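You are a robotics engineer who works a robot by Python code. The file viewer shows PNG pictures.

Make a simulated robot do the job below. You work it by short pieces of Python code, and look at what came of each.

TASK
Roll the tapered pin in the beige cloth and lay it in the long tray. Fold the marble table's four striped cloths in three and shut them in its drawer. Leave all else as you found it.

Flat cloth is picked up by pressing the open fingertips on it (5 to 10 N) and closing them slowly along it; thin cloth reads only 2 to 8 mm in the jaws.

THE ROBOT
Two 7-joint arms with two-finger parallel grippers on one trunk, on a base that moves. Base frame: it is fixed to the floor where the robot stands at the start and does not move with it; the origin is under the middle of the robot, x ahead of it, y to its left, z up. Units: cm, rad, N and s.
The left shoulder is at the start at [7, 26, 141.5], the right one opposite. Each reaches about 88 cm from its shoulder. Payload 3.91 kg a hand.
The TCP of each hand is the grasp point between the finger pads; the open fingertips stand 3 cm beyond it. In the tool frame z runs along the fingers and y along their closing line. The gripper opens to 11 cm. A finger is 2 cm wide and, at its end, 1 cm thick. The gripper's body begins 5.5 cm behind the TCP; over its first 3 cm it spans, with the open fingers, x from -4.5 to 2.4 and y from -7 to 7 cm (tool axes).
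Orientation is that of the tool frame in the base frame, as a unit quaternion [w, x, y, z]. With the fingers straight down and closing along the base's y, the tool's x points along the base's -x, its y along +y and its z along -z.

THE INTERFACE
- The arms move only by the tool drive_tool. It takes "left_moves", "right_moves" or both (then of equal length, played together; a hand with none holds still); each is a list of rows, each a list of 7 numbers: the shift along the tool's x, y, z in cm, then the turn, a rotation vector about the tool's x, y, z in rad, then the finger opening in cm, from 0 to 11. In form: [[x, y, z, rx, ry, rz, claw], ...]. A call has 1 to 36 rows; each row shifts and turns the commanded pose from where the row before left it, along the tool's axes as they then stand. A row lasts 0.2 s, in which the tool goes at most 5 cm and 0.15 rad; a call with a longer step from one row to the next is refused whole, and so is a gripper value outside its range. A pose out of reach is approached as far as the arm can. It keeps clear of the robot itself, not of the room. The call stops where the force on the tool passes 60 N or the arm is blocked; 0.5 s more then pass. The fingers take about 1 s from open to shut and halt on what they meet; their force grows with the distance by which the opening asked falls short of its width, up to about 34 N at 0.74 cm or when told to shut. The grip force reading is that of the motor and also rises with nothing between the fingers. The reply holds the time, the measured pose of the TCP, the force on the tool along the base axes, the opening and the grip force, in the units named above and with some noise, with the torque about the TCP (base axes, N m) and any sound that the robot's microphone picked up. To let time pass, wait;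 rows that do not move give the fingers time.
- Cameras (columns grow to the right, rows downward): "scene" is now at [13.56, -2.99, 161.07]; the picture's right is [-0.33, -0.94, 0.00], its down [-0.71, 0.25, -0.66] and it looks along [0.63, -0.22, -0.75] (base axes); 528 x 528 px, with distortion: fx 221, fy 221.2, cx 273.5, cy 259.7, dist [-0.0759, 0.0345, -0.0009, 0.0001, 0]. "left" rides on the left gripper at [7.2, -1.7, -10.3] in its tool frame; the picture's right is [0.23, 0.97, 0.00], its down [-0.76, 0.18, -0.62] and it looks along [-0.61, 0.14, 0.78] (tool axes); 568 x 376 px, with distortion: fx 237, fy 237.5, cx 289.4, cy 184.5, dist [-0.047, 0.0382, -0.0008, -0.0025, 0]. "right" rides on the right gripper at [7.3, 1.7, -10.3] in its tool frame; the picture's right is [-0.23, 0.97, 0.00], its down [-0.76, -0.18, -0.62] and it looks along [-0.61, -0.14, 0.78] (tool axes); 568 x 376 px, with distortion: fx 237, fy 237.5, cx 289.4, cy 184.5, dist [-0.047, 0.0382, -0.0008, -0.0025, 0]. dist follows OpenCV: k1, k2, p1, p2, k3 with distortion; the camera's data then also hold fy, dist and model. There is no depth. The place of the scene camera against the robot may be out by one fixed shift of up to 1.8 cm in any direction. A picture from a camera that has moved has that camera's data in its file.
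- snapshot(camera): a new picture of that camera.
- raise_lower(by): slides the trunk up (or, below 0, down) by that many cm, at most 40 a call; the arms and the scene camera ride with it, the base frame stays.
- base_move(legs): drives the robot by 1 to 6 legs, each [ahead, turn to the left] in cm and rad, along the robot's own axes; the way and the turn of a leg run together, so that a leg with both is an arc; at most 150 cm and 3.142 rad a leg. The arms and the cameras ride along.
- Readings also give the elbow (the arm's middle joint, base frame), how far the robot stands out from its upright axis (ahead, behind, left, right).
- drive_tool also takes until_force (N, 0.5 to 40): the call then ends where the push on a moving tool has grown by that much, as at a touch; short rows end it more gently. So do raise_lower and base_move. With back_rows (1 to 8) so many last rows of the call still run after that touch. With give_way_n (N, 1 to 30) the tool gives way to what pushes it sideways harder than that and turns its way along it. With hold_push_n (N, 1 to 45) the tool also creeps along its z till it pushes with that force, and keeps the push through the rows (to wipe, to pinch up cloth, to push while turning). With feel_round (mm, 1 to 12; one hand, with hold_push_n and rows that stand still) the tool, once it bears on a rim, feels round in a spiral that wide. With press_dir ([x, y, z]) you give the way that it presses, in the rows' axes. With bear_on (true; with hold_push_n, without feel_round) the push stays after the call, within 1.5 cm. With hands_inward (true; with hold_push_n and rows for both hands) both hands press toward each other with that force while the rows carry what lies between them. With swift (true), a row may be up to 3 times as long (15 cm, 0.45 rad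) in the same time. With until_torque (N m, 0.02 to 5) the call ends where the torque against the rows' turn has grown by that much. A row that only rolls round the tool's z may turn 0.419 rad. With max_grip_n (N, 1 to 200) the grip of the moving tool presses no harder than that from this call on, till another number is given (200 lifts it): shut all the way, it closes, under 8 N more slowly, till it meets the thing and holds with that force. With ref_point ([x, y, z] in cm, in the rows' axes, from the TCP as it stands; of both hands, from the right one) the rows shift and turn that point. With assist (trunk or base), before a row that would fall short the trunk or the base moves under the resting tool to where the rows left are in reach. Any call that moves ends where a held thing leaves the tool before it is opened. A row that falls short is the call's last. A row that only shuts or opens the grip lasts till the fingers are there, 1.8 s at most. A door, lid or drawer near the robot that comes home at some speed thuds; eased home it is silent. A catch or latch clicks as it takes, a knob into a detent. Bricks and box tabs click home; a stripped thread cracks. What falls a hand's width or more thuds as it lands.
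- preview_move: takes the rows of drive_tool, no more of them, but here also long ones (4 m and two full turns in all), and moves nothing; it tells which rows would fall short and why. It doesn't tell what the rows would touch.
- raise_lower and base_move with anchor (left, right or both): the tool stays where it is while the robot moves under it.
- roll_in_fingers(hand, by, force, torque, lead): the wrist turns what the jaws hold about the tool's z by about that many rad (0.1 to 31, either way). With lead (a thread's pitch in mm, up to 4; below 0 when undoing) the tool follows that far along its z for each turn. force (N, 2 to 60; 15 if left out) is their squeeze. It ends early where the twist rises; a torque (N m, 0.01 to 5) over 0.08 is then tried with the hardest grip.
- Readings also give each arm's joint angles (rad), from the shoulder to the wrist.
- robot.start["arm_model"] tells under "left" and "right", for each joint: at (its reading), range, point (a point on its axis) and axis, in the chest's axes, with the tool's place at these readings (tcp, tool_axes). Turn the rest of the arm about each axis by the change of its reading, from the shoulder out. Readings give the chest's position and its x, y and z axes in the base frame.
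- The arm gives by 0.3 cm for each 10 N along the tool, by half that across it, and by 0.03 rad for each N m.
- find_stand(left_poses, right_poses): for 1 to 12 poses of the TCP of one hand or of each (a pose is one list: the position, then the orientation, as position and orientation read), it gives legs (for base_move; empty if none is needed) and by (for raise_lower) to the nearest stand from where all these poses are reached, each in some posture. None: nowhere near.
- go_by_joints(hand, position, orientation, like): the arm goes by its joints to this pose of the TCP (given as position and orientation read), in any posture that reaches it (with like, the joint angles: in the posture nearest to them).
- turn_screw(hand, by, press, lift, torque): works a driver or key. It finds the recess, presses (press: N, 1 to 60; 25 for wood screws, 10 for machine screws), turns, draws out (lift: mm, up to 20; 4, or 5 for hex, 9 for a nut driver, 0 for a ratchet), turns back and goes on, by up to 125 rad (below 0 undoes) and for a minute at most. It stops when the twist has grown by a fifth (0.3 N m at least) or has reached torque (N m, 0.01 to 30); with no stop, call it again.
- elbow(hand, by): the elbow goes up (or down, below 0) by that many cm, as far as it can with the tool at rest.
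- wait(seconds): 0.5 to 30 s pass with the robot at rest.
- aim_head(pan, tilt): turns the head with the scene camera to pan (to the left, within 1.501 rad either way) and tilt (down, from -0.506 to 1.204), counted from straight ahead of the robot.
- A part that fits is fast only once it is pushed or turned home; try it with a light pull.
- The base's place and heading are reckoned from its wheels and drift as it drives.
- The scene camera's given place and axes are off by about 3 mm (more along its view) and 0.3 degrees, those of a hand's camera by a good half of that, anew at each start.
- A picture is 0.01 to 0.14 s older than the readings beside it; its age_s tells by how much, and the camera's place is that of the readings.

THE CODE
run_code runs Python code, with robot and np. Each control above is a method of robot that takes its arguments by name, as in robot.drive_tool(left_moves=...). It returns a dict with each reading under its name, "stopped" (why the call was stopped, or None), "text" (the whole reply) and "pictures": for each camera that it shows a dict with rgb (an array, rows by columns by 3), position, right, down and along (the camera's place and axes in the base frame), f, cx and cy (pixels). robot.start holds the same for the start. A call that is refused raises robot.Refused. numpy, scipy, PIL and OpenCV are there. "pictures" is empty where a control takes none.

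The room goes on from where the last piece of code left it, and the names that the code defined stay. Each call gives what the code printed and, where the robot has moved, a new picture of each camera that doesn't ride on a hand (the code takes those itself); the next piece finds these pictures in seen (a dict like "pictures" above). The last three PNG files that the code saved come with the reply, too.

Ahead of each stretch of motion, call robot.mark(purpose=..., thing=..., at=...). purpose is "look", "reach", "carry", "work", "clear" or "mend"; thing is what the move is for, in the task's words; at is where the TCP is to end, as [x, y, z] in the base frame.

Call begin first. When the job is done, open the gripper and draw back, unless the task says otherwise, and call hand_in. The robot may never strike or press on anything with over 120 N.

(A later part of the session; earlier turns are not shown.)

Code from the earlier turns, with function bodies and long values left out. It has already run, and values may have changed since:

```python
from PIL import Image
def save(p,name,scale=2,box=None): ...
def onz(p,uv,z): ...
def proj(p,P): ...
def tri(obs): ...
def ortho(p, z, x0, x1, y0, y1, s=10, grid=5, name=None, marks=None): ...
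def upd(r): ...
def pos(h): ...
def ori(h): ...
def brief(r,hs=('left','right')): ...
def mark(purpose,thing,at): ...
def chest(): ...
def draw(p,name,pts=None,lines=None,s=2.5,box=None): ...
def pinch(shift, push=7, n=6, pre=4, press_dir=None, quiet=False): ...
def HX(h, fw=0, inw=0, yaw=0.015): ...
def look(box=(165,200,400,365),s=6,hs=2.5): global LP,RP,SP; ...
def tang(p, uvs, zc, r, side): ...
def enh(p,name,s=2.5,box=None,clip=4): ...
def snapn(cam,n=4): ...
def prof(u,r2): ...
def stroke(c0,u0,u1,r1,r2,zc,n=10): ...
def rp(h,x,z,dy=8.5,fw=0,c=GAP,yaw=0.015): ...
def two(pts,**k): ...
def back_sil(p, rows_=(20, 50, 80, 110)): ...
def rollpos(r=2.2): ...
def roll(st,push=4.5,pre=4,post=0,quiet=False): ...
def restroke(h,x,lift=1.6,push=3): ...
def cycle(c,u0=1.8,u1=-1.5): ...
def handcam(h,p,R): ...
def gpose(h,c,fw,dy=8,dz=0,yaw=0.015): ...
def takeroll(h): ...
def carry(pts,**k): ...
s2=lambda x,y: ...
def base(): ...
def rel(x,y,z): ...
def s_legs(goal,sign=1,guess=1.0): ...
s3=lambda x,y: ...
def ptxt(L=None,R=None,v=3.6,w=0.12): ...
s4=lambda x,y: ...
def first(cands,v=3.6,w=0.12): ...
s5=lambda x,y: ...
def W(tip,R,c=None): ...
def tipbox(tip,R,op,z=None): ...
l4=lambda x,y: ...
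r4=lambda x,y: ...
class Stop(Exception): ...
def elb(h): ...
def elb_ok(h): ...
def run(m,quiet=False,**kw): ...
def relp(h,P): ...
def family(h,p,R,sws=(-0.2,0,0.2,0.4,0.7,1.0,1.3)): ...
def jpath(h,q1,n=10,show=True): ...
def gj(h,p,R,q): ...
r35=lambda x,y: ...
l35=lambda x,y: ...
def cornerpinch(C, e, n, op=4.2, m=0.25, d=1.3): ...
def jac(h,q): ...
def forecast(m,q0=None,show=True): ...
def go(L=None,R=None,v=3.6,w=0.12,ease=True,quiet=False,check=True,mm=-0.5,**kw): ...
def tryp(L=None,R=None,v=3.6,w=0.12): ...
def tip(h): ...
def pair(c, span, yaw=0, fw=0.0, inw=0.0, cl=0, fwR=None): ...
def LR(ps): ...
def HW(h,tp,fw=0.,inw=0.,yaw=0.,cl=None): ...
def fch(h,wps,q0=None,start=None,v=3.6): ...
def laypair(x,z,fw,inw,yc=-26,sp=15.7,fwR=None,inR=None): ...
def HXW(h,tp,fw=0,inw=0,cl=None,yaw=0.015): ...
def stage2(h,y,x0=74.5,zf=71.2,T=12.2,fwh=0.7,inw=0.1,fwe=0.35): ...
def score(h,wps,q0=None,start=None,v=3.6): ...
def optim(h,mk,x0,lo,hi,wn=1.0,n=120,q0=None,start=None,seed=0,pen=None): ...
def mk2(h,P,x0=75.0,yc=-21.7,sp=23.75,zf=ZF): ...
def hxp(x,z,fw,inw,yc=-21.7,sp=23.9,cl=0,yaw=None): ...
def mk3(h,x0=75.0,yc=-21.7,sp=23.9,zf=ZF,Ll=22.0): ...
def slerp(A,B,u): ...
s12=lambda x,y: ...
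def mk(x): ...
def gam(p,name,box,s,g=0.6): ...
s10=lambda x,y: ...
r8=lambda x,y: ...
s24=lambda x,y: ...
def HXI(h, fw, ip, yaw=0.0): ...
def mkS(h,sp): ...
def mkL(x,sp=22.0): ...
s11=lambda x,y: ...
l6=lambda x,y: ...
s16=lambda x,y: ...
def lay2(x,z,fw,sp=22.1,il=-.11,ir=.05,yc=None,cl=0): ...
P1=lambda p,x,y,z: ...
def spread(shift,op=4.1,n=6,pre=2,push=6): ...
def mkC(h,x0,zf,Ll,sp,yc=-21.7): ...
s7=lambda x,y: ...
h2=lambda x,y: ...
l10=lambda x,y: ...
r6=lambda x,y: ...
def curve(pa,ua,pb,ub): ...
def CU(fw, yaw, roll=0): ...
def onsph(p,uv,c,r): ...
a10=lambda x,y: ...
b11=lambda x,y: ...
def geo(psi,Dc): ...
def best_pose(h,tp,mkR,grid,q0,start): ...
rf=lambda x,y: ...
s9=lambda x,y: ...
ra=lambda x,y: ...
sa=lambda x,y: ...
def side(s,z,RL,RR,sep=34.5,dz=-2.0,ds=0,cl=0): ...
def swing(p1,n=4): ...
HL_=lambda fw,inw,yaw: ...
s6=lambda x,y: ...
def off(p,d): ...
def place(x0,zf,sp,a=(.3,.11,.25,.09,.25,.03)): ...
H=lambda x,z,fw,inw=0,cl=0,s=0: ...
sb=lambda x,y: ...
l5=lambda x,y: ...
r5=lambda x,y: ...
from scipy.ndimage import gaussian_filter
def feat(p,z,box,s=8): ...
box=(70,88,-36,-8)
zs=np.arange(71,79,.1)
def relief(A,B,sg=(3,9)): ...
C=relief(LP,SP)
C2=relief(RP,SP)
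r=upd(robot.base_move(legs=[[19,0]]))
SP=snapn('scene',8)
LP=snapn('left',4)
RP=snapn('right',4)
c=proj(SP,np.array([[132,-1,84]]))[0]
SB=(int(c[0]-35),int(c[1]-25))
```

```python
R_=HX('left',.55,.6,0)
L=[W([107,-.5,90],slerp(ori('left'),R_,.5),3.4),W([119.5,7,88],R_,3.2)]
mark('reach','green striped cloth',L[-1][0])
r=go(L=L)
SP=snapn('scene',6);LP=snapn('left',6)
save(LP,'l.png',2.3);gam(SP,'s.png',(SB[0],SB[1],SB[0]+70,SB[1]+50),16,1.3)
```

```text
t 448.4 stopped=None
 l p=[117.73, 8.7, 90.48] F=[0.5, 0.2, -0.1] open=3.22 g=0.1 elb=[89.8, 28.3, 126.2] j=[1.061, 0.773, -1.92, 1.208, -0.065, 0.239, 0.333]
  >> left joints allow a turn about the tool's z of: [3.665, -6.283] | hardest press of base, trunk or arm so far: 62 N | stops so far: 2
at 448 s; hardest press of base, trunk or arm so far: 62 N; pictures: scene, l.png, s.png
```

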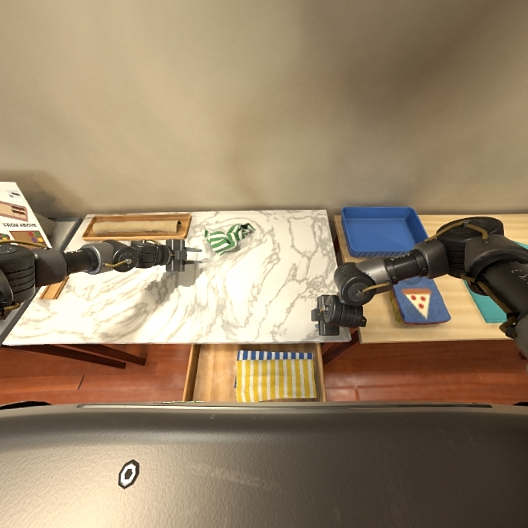

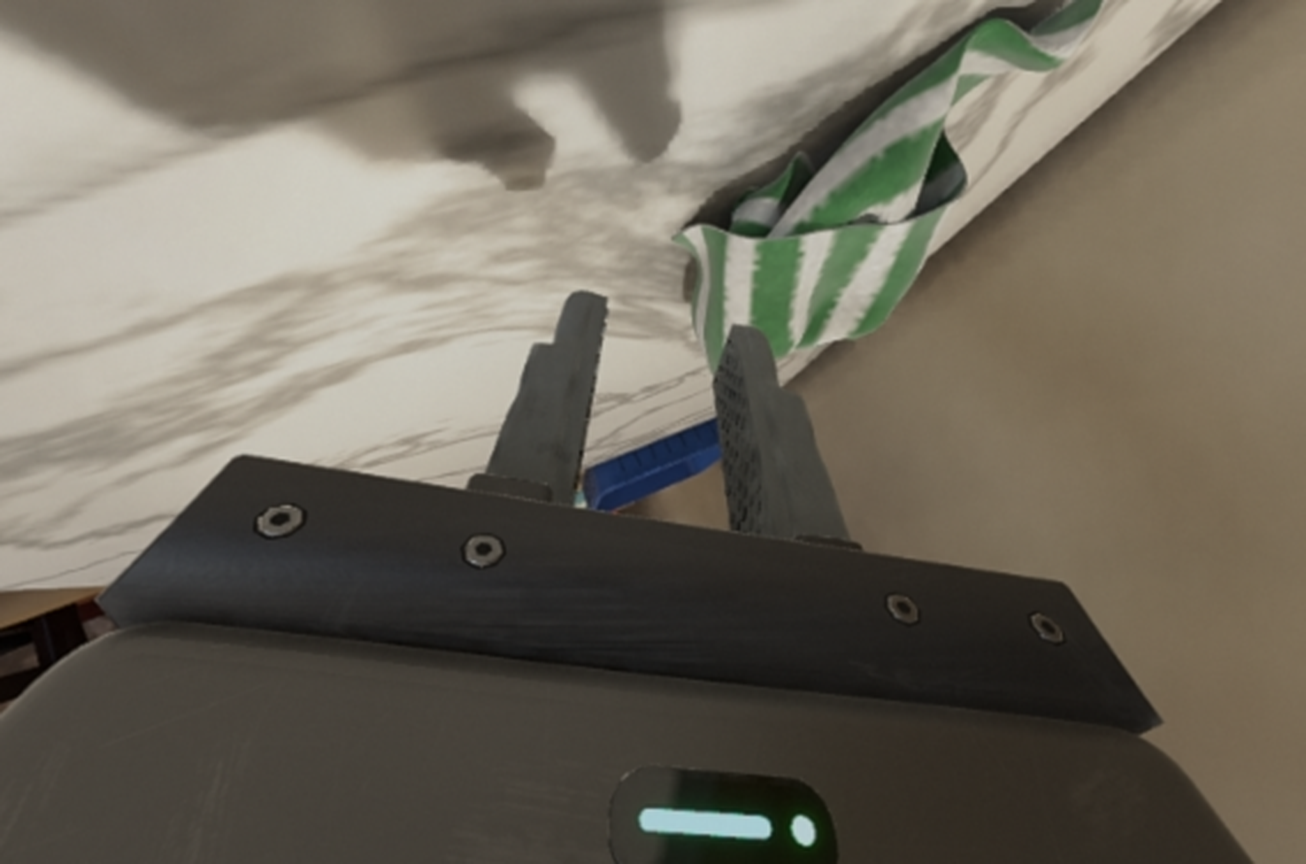

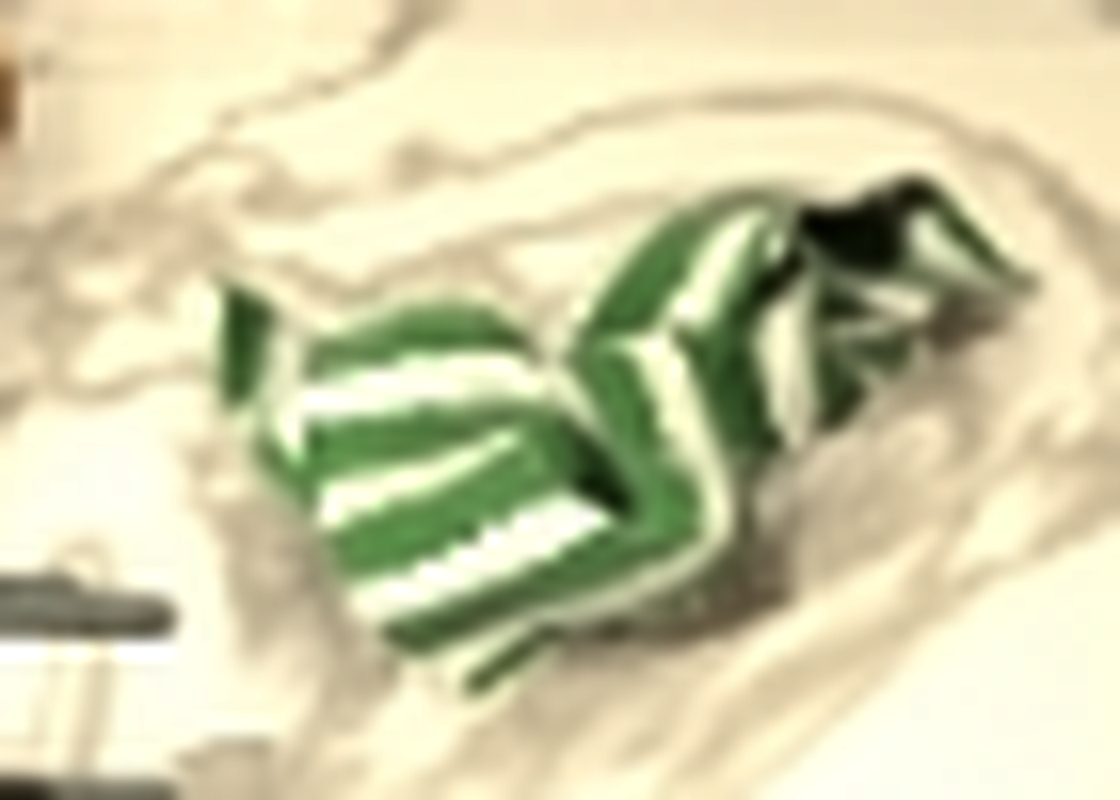

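```python
LP=snapn('left',10)
im=Image.fromarray(LP['rgb'][40:170,275:430][::-1,::-1]).resize((1240,1040),Image.LANCZOS);Image.fromarray(((np.array(im)/255.)**.7*255).astype('u1')).save('l.png')
l8=lambda x,y:(429-(x/8-.5),169-(y/8-.5))
s16=lambda x,y:(SB[0]+x/16-.5,SB[1]+y/16-.5)
l23=lambda x,y:(x/2.3-.5,y/2.3-.5)
for nm,a,b in (('G1',(672,238),(470,697)),('g0/w',(682,232),(455,683)),('w/g1',(700,224),(422,662)),('g1/w',(727,232),(380,632)),('w/g2',(757,238),(340,585)),('g2/w',(803,235),(320,535)),('w/g3',(838,229),(312,495)),('g3/w',(885,224),(300,435))):
    print(nm,tri([(LP,l23(*a)),(SP,s16(*b))]))
print(LP['position'])
```

```text
G1 (array([123.53,   1.19,  82.37]), [array([1.3, 0.3]), array([0. , 0.3])])
g0/w (array([123.88,   1.61,  82.48]), [array([1.6, 0.4]), array([0. , 0.4])])
w/g1 (array([124.31,   2.47,  82.84]), [array([1.6, 0.3]), array([0. , 0.4])])
g1/w (array([124.59,   3.39,  83.97]), [array([0.6, 0.1]), array([0. , 0.2])])
w/g2 (array([125.18,   4.25,  85.07]), [array([2.1, 0.4]), array([0.1, 0.4])])
g2/w (array([126.45,   4.84,  85.71]), [array([0.8, 0.1]), array([0. , 0.2])])
w/g3 (array([127.6 ,   5.18,  86.01]), [array([0.1, 0. ]), array([-0.,  0.])])
g3/w (array([129.16,   5.62,  86.56]), [array([ 0.1, -0. ]), array([-0.,  0.])])
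[114.01  20.47  93.4 ]
at 448 s; hardest press of base, trunk or arm so far: 62 N; pictures: l.png
```

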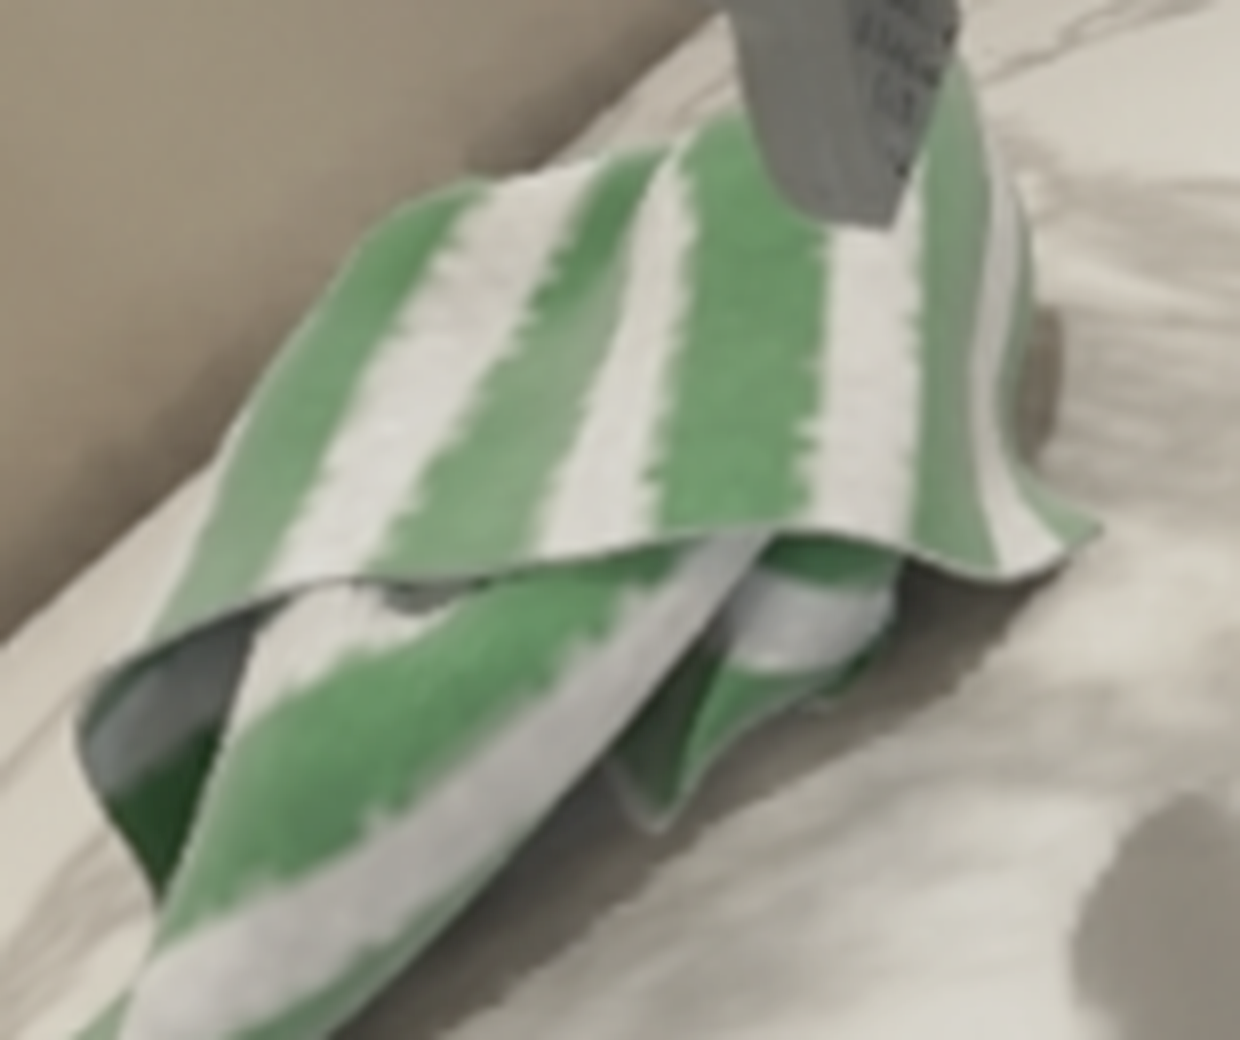

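```python
for a in ((655,830),(700,770),(830,702),(870,660),(895,610),(1100,525),(1010,460),(1060,350),(1062,430)):
    print(a,[onz(LP,[l8(*a)],z)[0].round(1).tolist() for z in (82.35,83.3,84.3)])
print('long edge');print(curve(SP,[s16(*b) for b in ((485,695),(520,665),(555,640),(600,622),(660,598))],LP,[l8(*a) for a in ((1100,525),(1050,490),(1012,455),(1003,400),(1020,340),(1032,270),(1025,200))]).round(2))
print('g1 near boundary');print(curve(SP,[s16(*b) for b in ((430,660),(470,640),(510,622),(560,602))],LP,[l8(*a) for a in ((998,565),(980,480),(972,400),(978,320),(988,240),(988,160))]).round(2))
```

```text
(655, 830) [[128.2, 4.8, 82.4], [126.9, 6.2, 83.3], [125.7, 7.6, 84.3]]
(700, 770) [[128.0, 4.0, 82.4], [126.8, 5.4, 83.3], [125.5, 6.9, 84.3]]
(830, 702) [[126.5, 3.3, 82.4], [125.4, 4.8, 83.3], [124.3, 6.3, 84.3]]
(870, 660) [[126.2, 2.7, 82.4], [125.1, 4.2, 83.3], [124.0, 5.8, 84.3]]
(895, 610) [[126.1, 1.7, 82.4], [125.1, 3.4, 83.3], [124.0, 5.0, 84.3]]
(1100, 525) [[123.4, 1.1, 82.4], [122.6, 2.8, 83.3], [121.8, 4.5, 84.3]]
(1010, 460) [[125.3, -1.2, 82.4], [124.4, 0.7, 83.3], [123.3, 2.7, 84.3]]
(1060, 350) [[125.3, -4.1, 82.4], [124.3, -2.0, 83.3], [123.3, 0.3, 84.3]]
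(1062, 430) [[124.6, -1.6, 82.4], [123.7, 0.3, 83.3], [122.8, 2.3, 84.3]]
long edge
[[123.72   0.82  82.4    0.  ]
 [124.54  -0.05  82.6    0.  ]
 [125.02  -1.01  83.06   0.  ]
 [124.2   -2.65  85.05   0.  ]
 [124.91  -4.12  84.83   0.4 ]]
g1 near boundary
[[124.22   2.16  83.29   0.  ]
 [124.5    1.03  83.81   0.  ]
 [124.35  -0.24  84.84   0.  ]
 [124.03  -1.83  86.19   0.  ]]
at 448 s; hardest press of base, trunk or arm so far: 62 N; pictures: none, as the robot has not moved
```

```python
RG=CU(.5,0.0);low=np.array([124.05,1.1,82.3])
g=low+RG[:,0]*0.9+[0,0,.35]
L=[W(g-6*RG[:,2]+[0,1,0],slerp(ori('left'),RG,.9),0.6),W(g-2.5*RG[:,2],RG,0.0),W(g,RG,0.0)]
tryp(L=L)
mark('reach','green striped cloth',L[-1][0])
r=go(L=L,v=[3,2,1],w=.14)
LP=snapn('left',3);gam(LP,'l.png',(170,40,400,240),5,.8)
```

```text
16 every row is in reach
  fc left margin 15.1 at [ 42.15  32.08 128.05] end [ 42.15  32.08 128.05] q [ 1.27  0.22 -2.45  1.01 -0.35 -0.26 -0.56] err 0.00
t 452.0 stopped=None
 l p=[123.43, 1.07, 85.67] F=[-0.3, 0.0, -0.2] open=0.00 g=26.4 elb=[98.3, 12.8, 125.6] j=[1.175, 0.304, -2.124, 0.993, -0.449, -0.342, -0.827]
  >> left joints allow a turn about the tool's z of: [2.443, -6.283] | hardest press of base, trunk or arm so far: 62 N | stops so far: 2
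at 452 s; hardest press of base, trunk or arm so far: 62 N; pictures: scene, l.png
```

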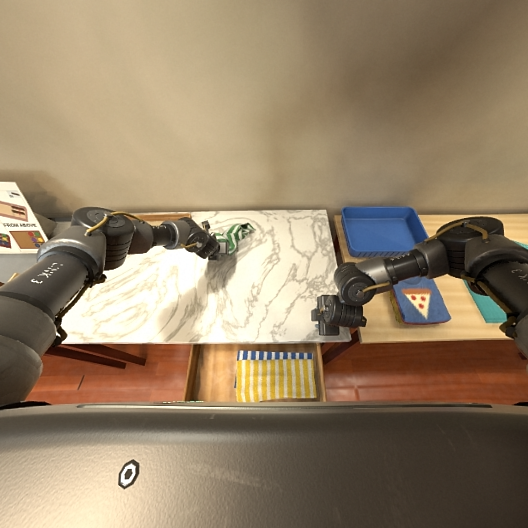

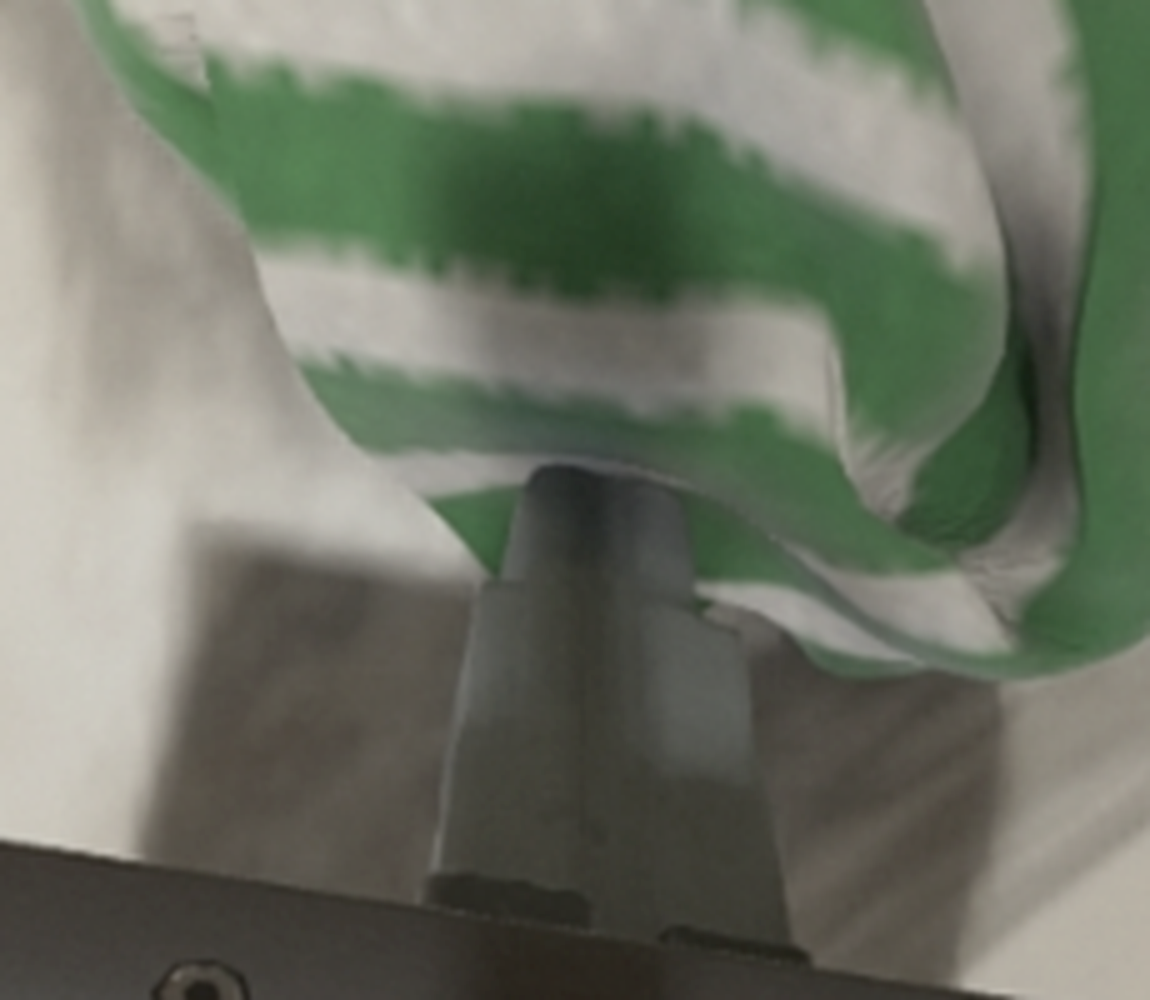

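```python
O=ori('left');d=O.T@np.array([-1.0,0,0])
m={'left_moves':[[0,0,0,0,0,0,0.]]*2+[[float(d[0]*k),float(d[1]*k),float(d[2]*k),0,0,0,0.] for k in (.6,1,1,1,1,.5)]}
mark('work','green striped cloth',pos('left')+[-5.1,0,-.4])
r=run(m,hold_push_n=4,press_dir=[float(a) for a in O.T@[0,0,-1]])
LP=snapn('left',3);gam(LP,'l.png',(170,10,400,240),4.5,.8);SP=snapn('scene',3);gam(SP,'s.png',(SB[0]-10,SB[1],SB[0]+70,SB[1]+70),13,1.2)
```

```text
t 454.2 stopped=None
 l p=[118.36, 1.08, 85.22] F=[1.1, -0.2, 4.2] open=0.00 g=26.1 elb=[97.4, 16.1, 125.8] j=[1.168, 0.393, -2.131, 1.234, -0.428, -0.517, -0.792]
  >> left joints allow a turn about the tool's z of: [2.443, -6.109] | hardest press of base, trunk or arm so far: 62 N | stops so far: 2
at 454 s; hardest press of base, trunk or arm so far: 62 N; pictures: scene, l.png, s.png
```

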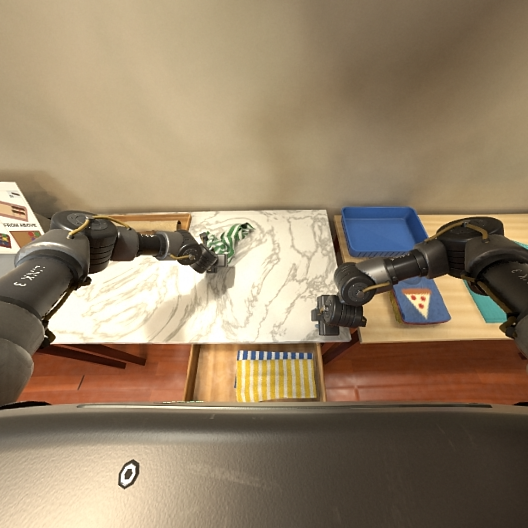

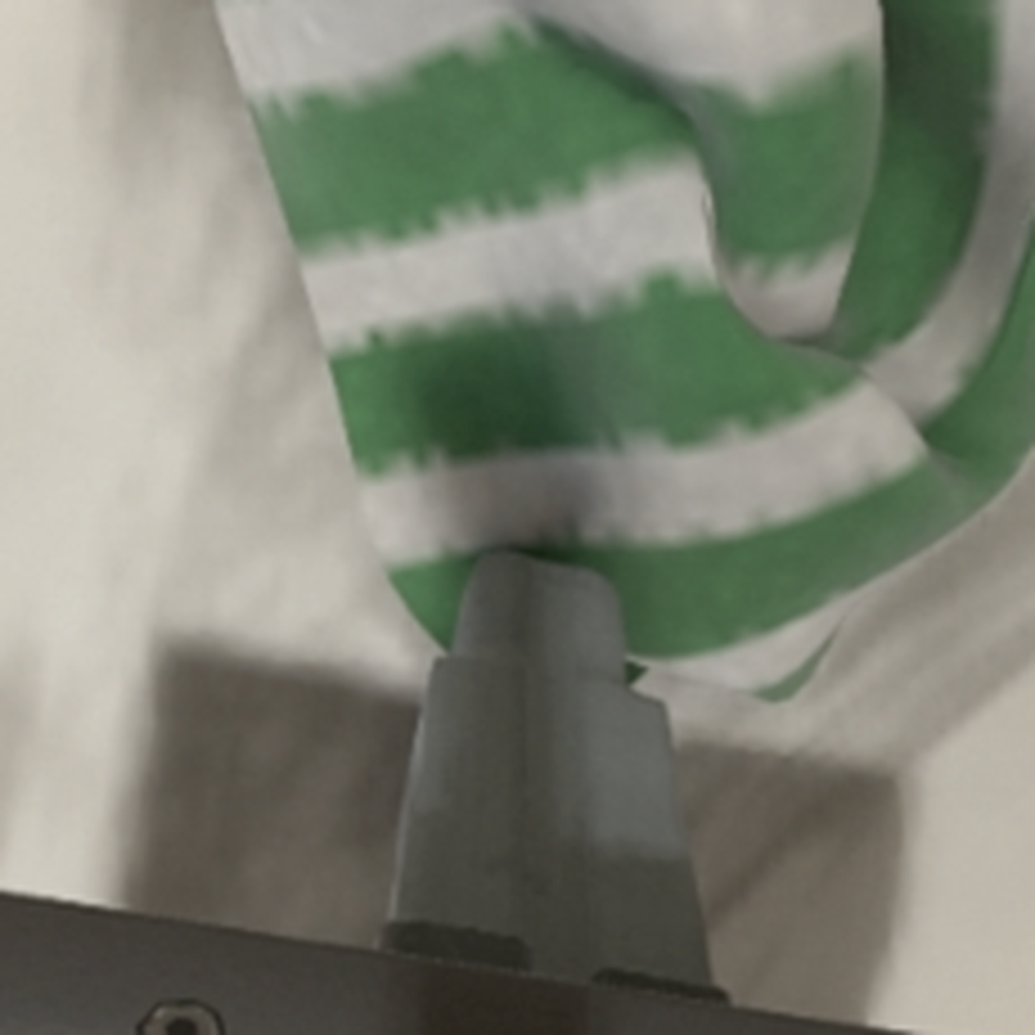

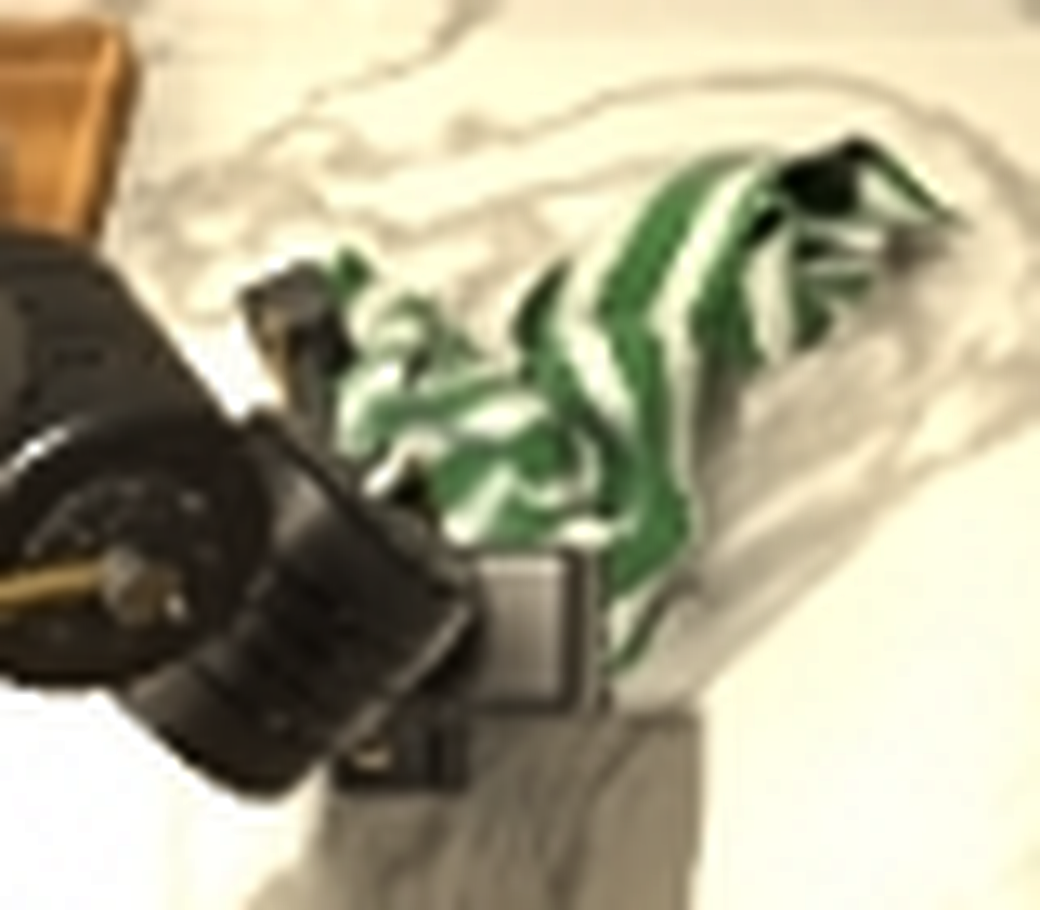

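```python
mark('reach','green striped cloth',pos('left')+[0,0,1.6])
r=go(L=[W(tip('left')+[0,0,.8],RG,0.3),W(tip('left')+[0,0,1.6],RG,3.8)],v=[1,.6])
LP=snapn('left',6);gam(LP,'l.png',(200,60,400,230),6,.7)
ortho(LP,82.5,114,128,-7,7,s=60,grid=1,name='o.png');print(tip('left'))
```

```text
t 455.5 stopped=None
 l p=[118.29, 1.19, 86.62] F=[-0.1, -0.4, -0.4] open=3.77 g=0.1 elb=[97.6, 16.7, 126.9] j=[1.199, 0.412, -2.121, 1.283, -0.471, -0.522, -0.778]
  >> left joints allow a turn about the tool's z of: [2.443, -6.283] | hardest press of base, trunk or arm so far: 62 N | stops so far: 2
[119.71   1.19  83.98]
at 456 s; hardest press of base, trunk or arm so far: 62 N; pictures: scene, l.png, o.png
```

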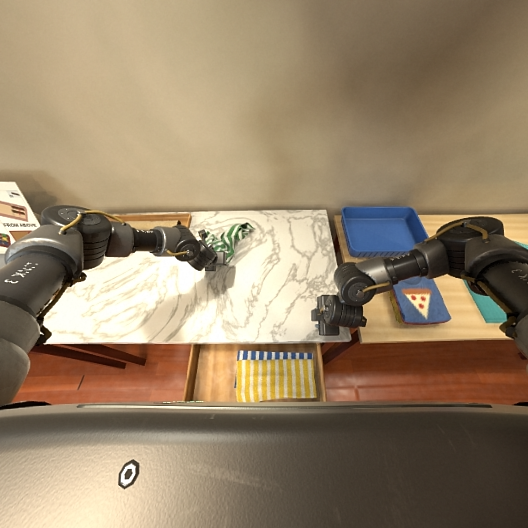

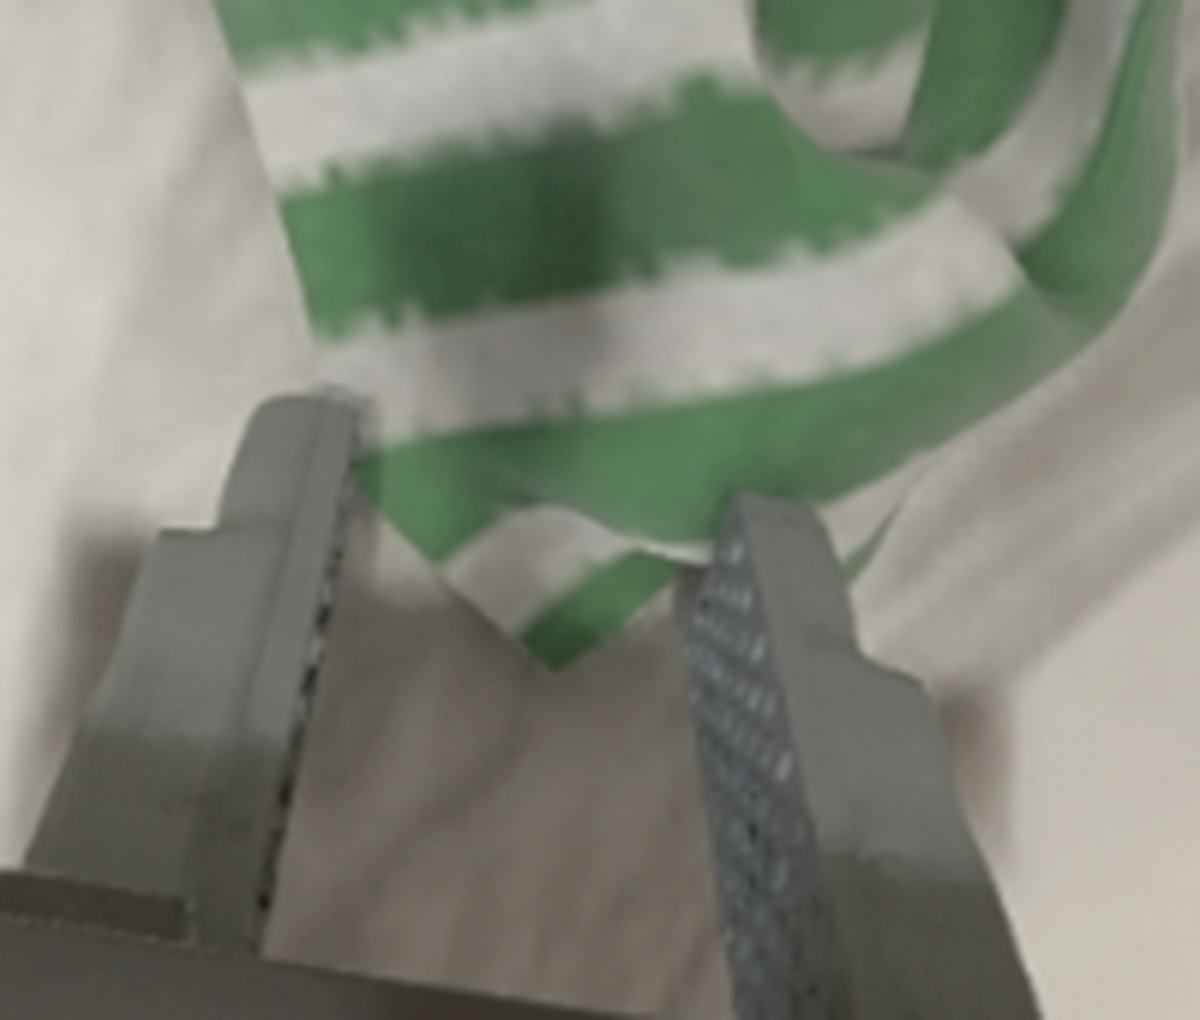

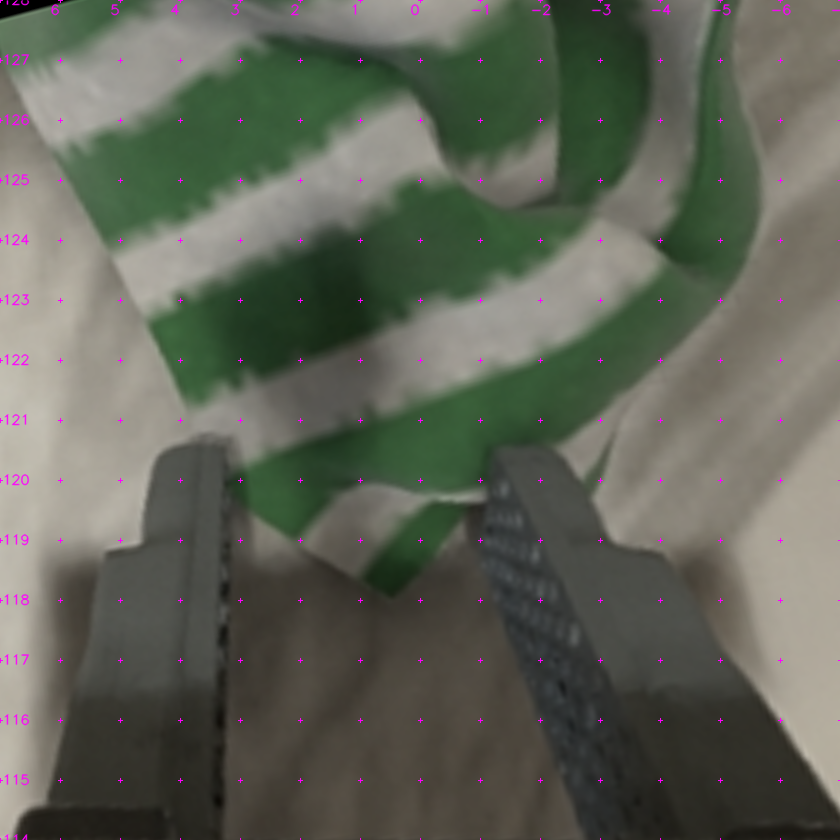

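```python
L=[W([119.9,.9,83.15],RG,3.4),W([121.0,.85,82.95],RG,3.4)]
mark('reach','green striped cloth',L[-1][0])
r=go(L=L,v=[.8,.7],quiet=True)
LP=snapn('left',2);gam(LP,'l0.png',(200,60,400,230),5,.7)
r=pinch({'left':[.15,0,0]},push=5,n=6,pre=2,press_dir=ori('left').T@[0,0,-1])
LP=snapn('left',3);gam(LP,'l.png',(200,60,400,230),5,.7)
```

```text
t 460.9 stopped=None
 l p=[119.74, 0.72, 85.22] F=[-0.8, 0.8, 6.5] open=0.00 g=20.1 elb=[97.6, 15.0, 125.5] j=[1.164, 0.365, -2.115, 1.162, -0.442, -0.471, -0.81]
  >> left joints allow a turn about the tool's z of: [2.443, -5.934] | hardest press of base, trunk or arm so far: 62 N | stops so far: 2
at 461 s; hardest press of base, trunk or arm so far: 62 N; pictures: scene, l0.png, l.png
```

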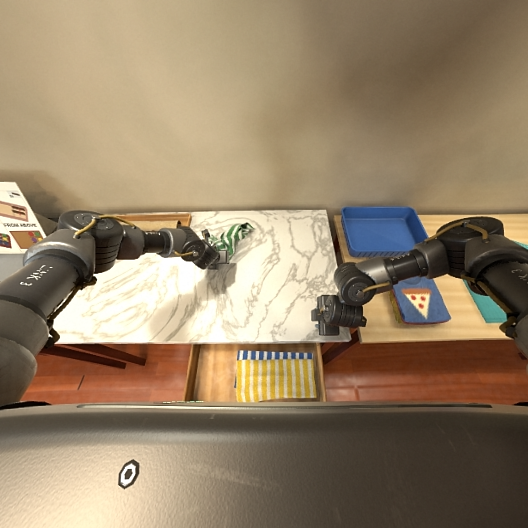

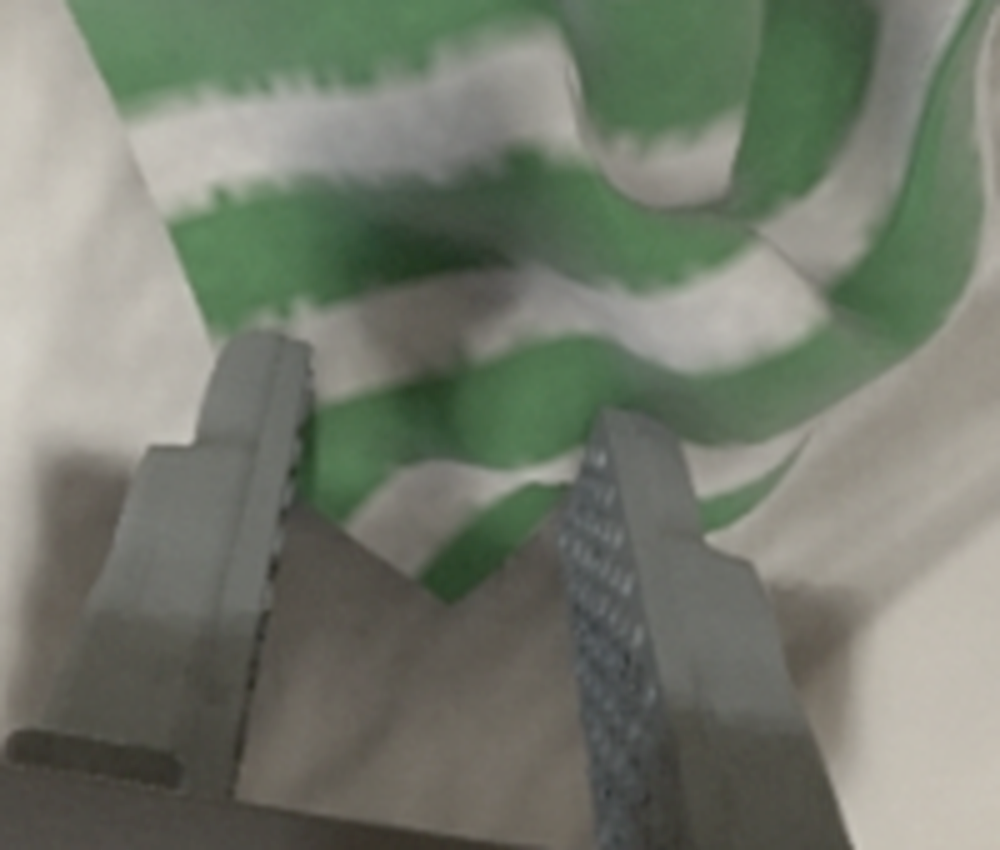

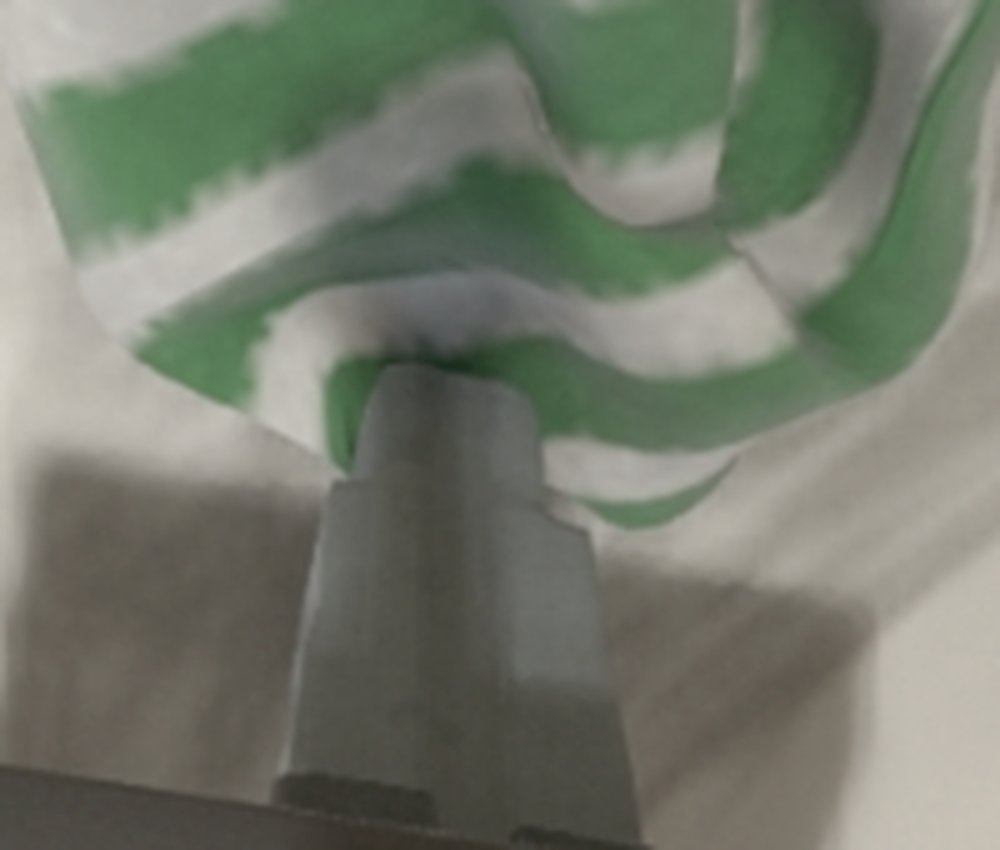

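```python
mark('mend','green striped cloth',pos('left')+[-.3,0,2.2])
r=go(L=[W(tip('left')+[-.1,0,1.0],RG,0.3),W(tip('left')+[-.3,0,2.2],RG,4.3)],v=[1,.7])
LP=snapn('left',6);gam(LP,'l.png',(190,50,410,230),5.5,.7);SP=snapn('scene',3);gam(SP,'s.png',(SB[0]-10,SB[1],SB[0]+70,SB[1]+70),13,1.2)
ortho(LP,82.5,114,128,-7,7,s=60,grid=1,name='o.png');print(tip('left'))
```

```text
t 462.1 stopped=None
 l p=[119.42, 0.77, 87.2] F=[-0.3, -0.3, -0.3] open=4.32 g=0.1 elb=[97.89, 16.2, 127.0] j=[1.203, 0.4, -2.101, 1.253, -0.485, -0.51, -0.787]
  >> left joints allow a turn about the tool's z of: [2.443, -6.283] | hardest press of base, trunk or arm so far: 62 N | stops so far: 2
[120.86   0.77  84.57]
at 462 s; hardest press of base, trunk or arm so far: 62 N; pictures: scene, l.png, s.png, o.png
```

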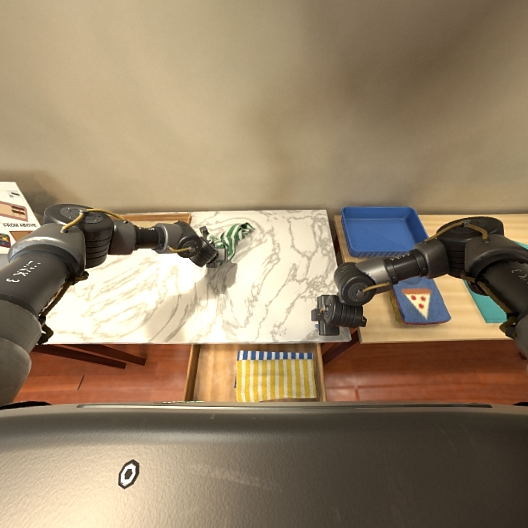

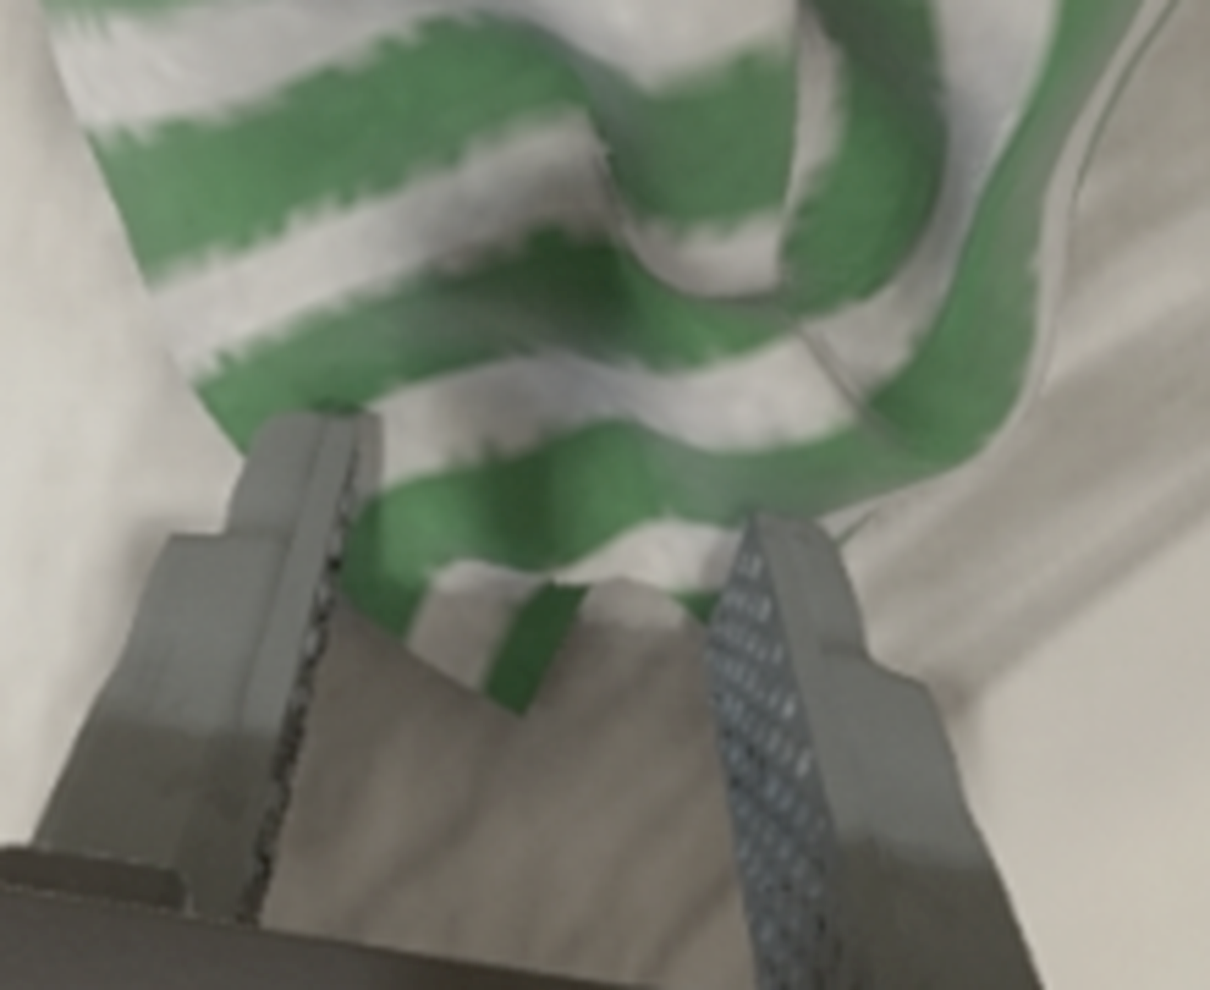

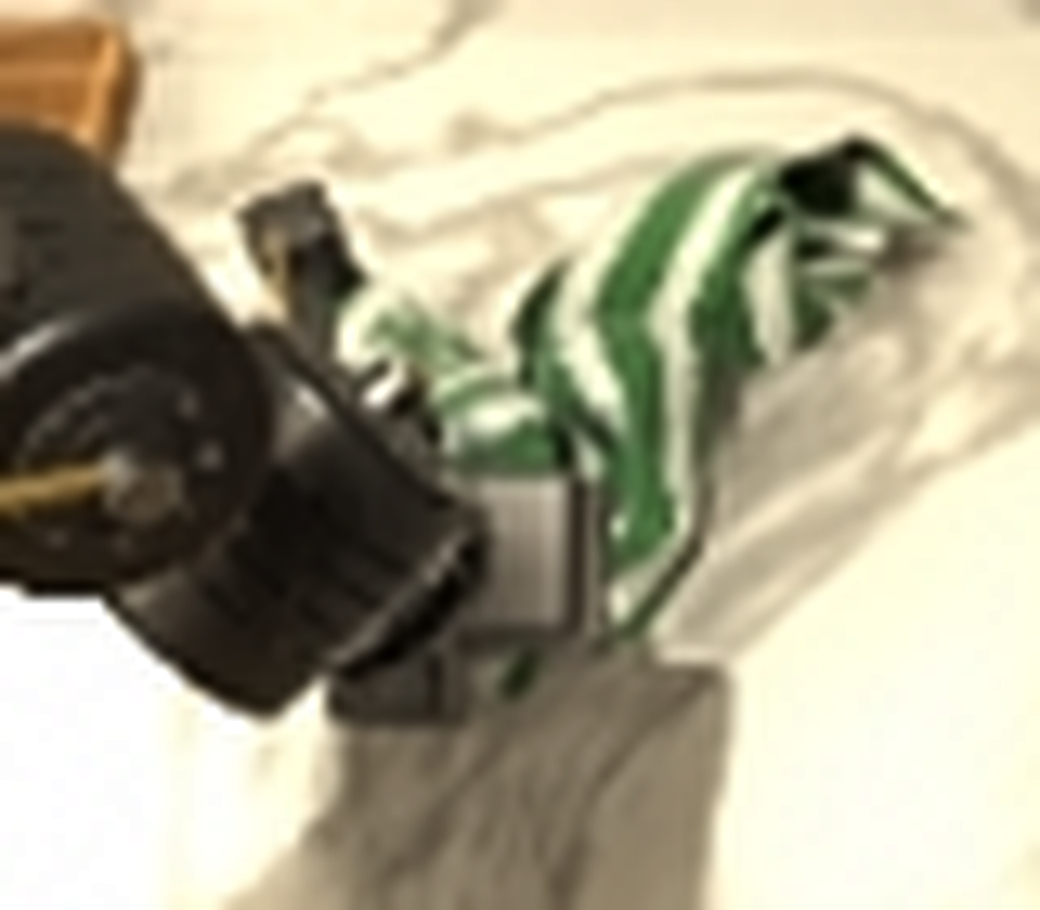

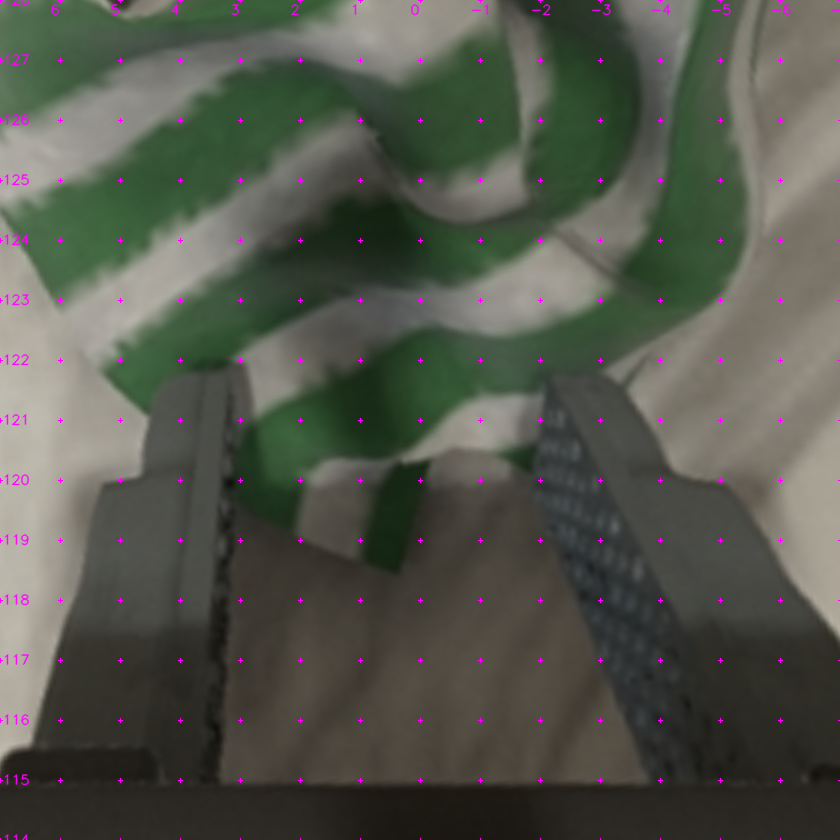

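```python
RG=CU(.45,-.6);T_=np.array([118.45,.35,82.3]);cc=np.array([.565,.825,0]);ff=np.array([.825,-.565,0])
low=T_+3.45*cc+1.0*ff;g=low+RG[:,0]*.9+[0,0,.3]
L=[W(g+[0,0,2.2]-.5*ff,RG,4.0),W(g,RG,4.0)]
tryp(L=L)
mark('mend','green striped cloth',L[-1][0])
r=go(L=L,v=[1.5,1.0],w=.14)
LP=snapn('left',6);gam(LP,'l.png',(190,50,410,230),5.5,.7)
draw(LP,'d.png',lines=[np.array([low+s*cc*k for k in (2,3)]) for s in (1,-1)],s=5,box=(190,50,410,230));print(tip('left'))
```

```text
8 every row is in reach
  fc left margin 21.7 at [ 40.04  38.74 127.38] end [ 40.14  38.76 127.64] q [ 1.23  0.41 -2.29  1.06 -0.24 -0.01 -1.34] err 0.00
t 464.3 stopped=None
 l p=[120.8, 2.93, 85.58] F=[0.2, 0.2, 0.0] open=4.03 g=0.1 elb=[97.0, 17.7, 126.5] j=[1.183, 0.438, -2.149, 1.044, -0.312, -0.028, -1.447]
  >> left joints allow a turn about the tool's z of: [1.745, -6.283] | hardest press of base, trunk or arm so far: 62 N | stops so far: 2
[121.87   2.19  82.88]
at 464 s; hardest press of base, trunk or arm so far: 62 N; pictures: scene, l.png, d.png
```

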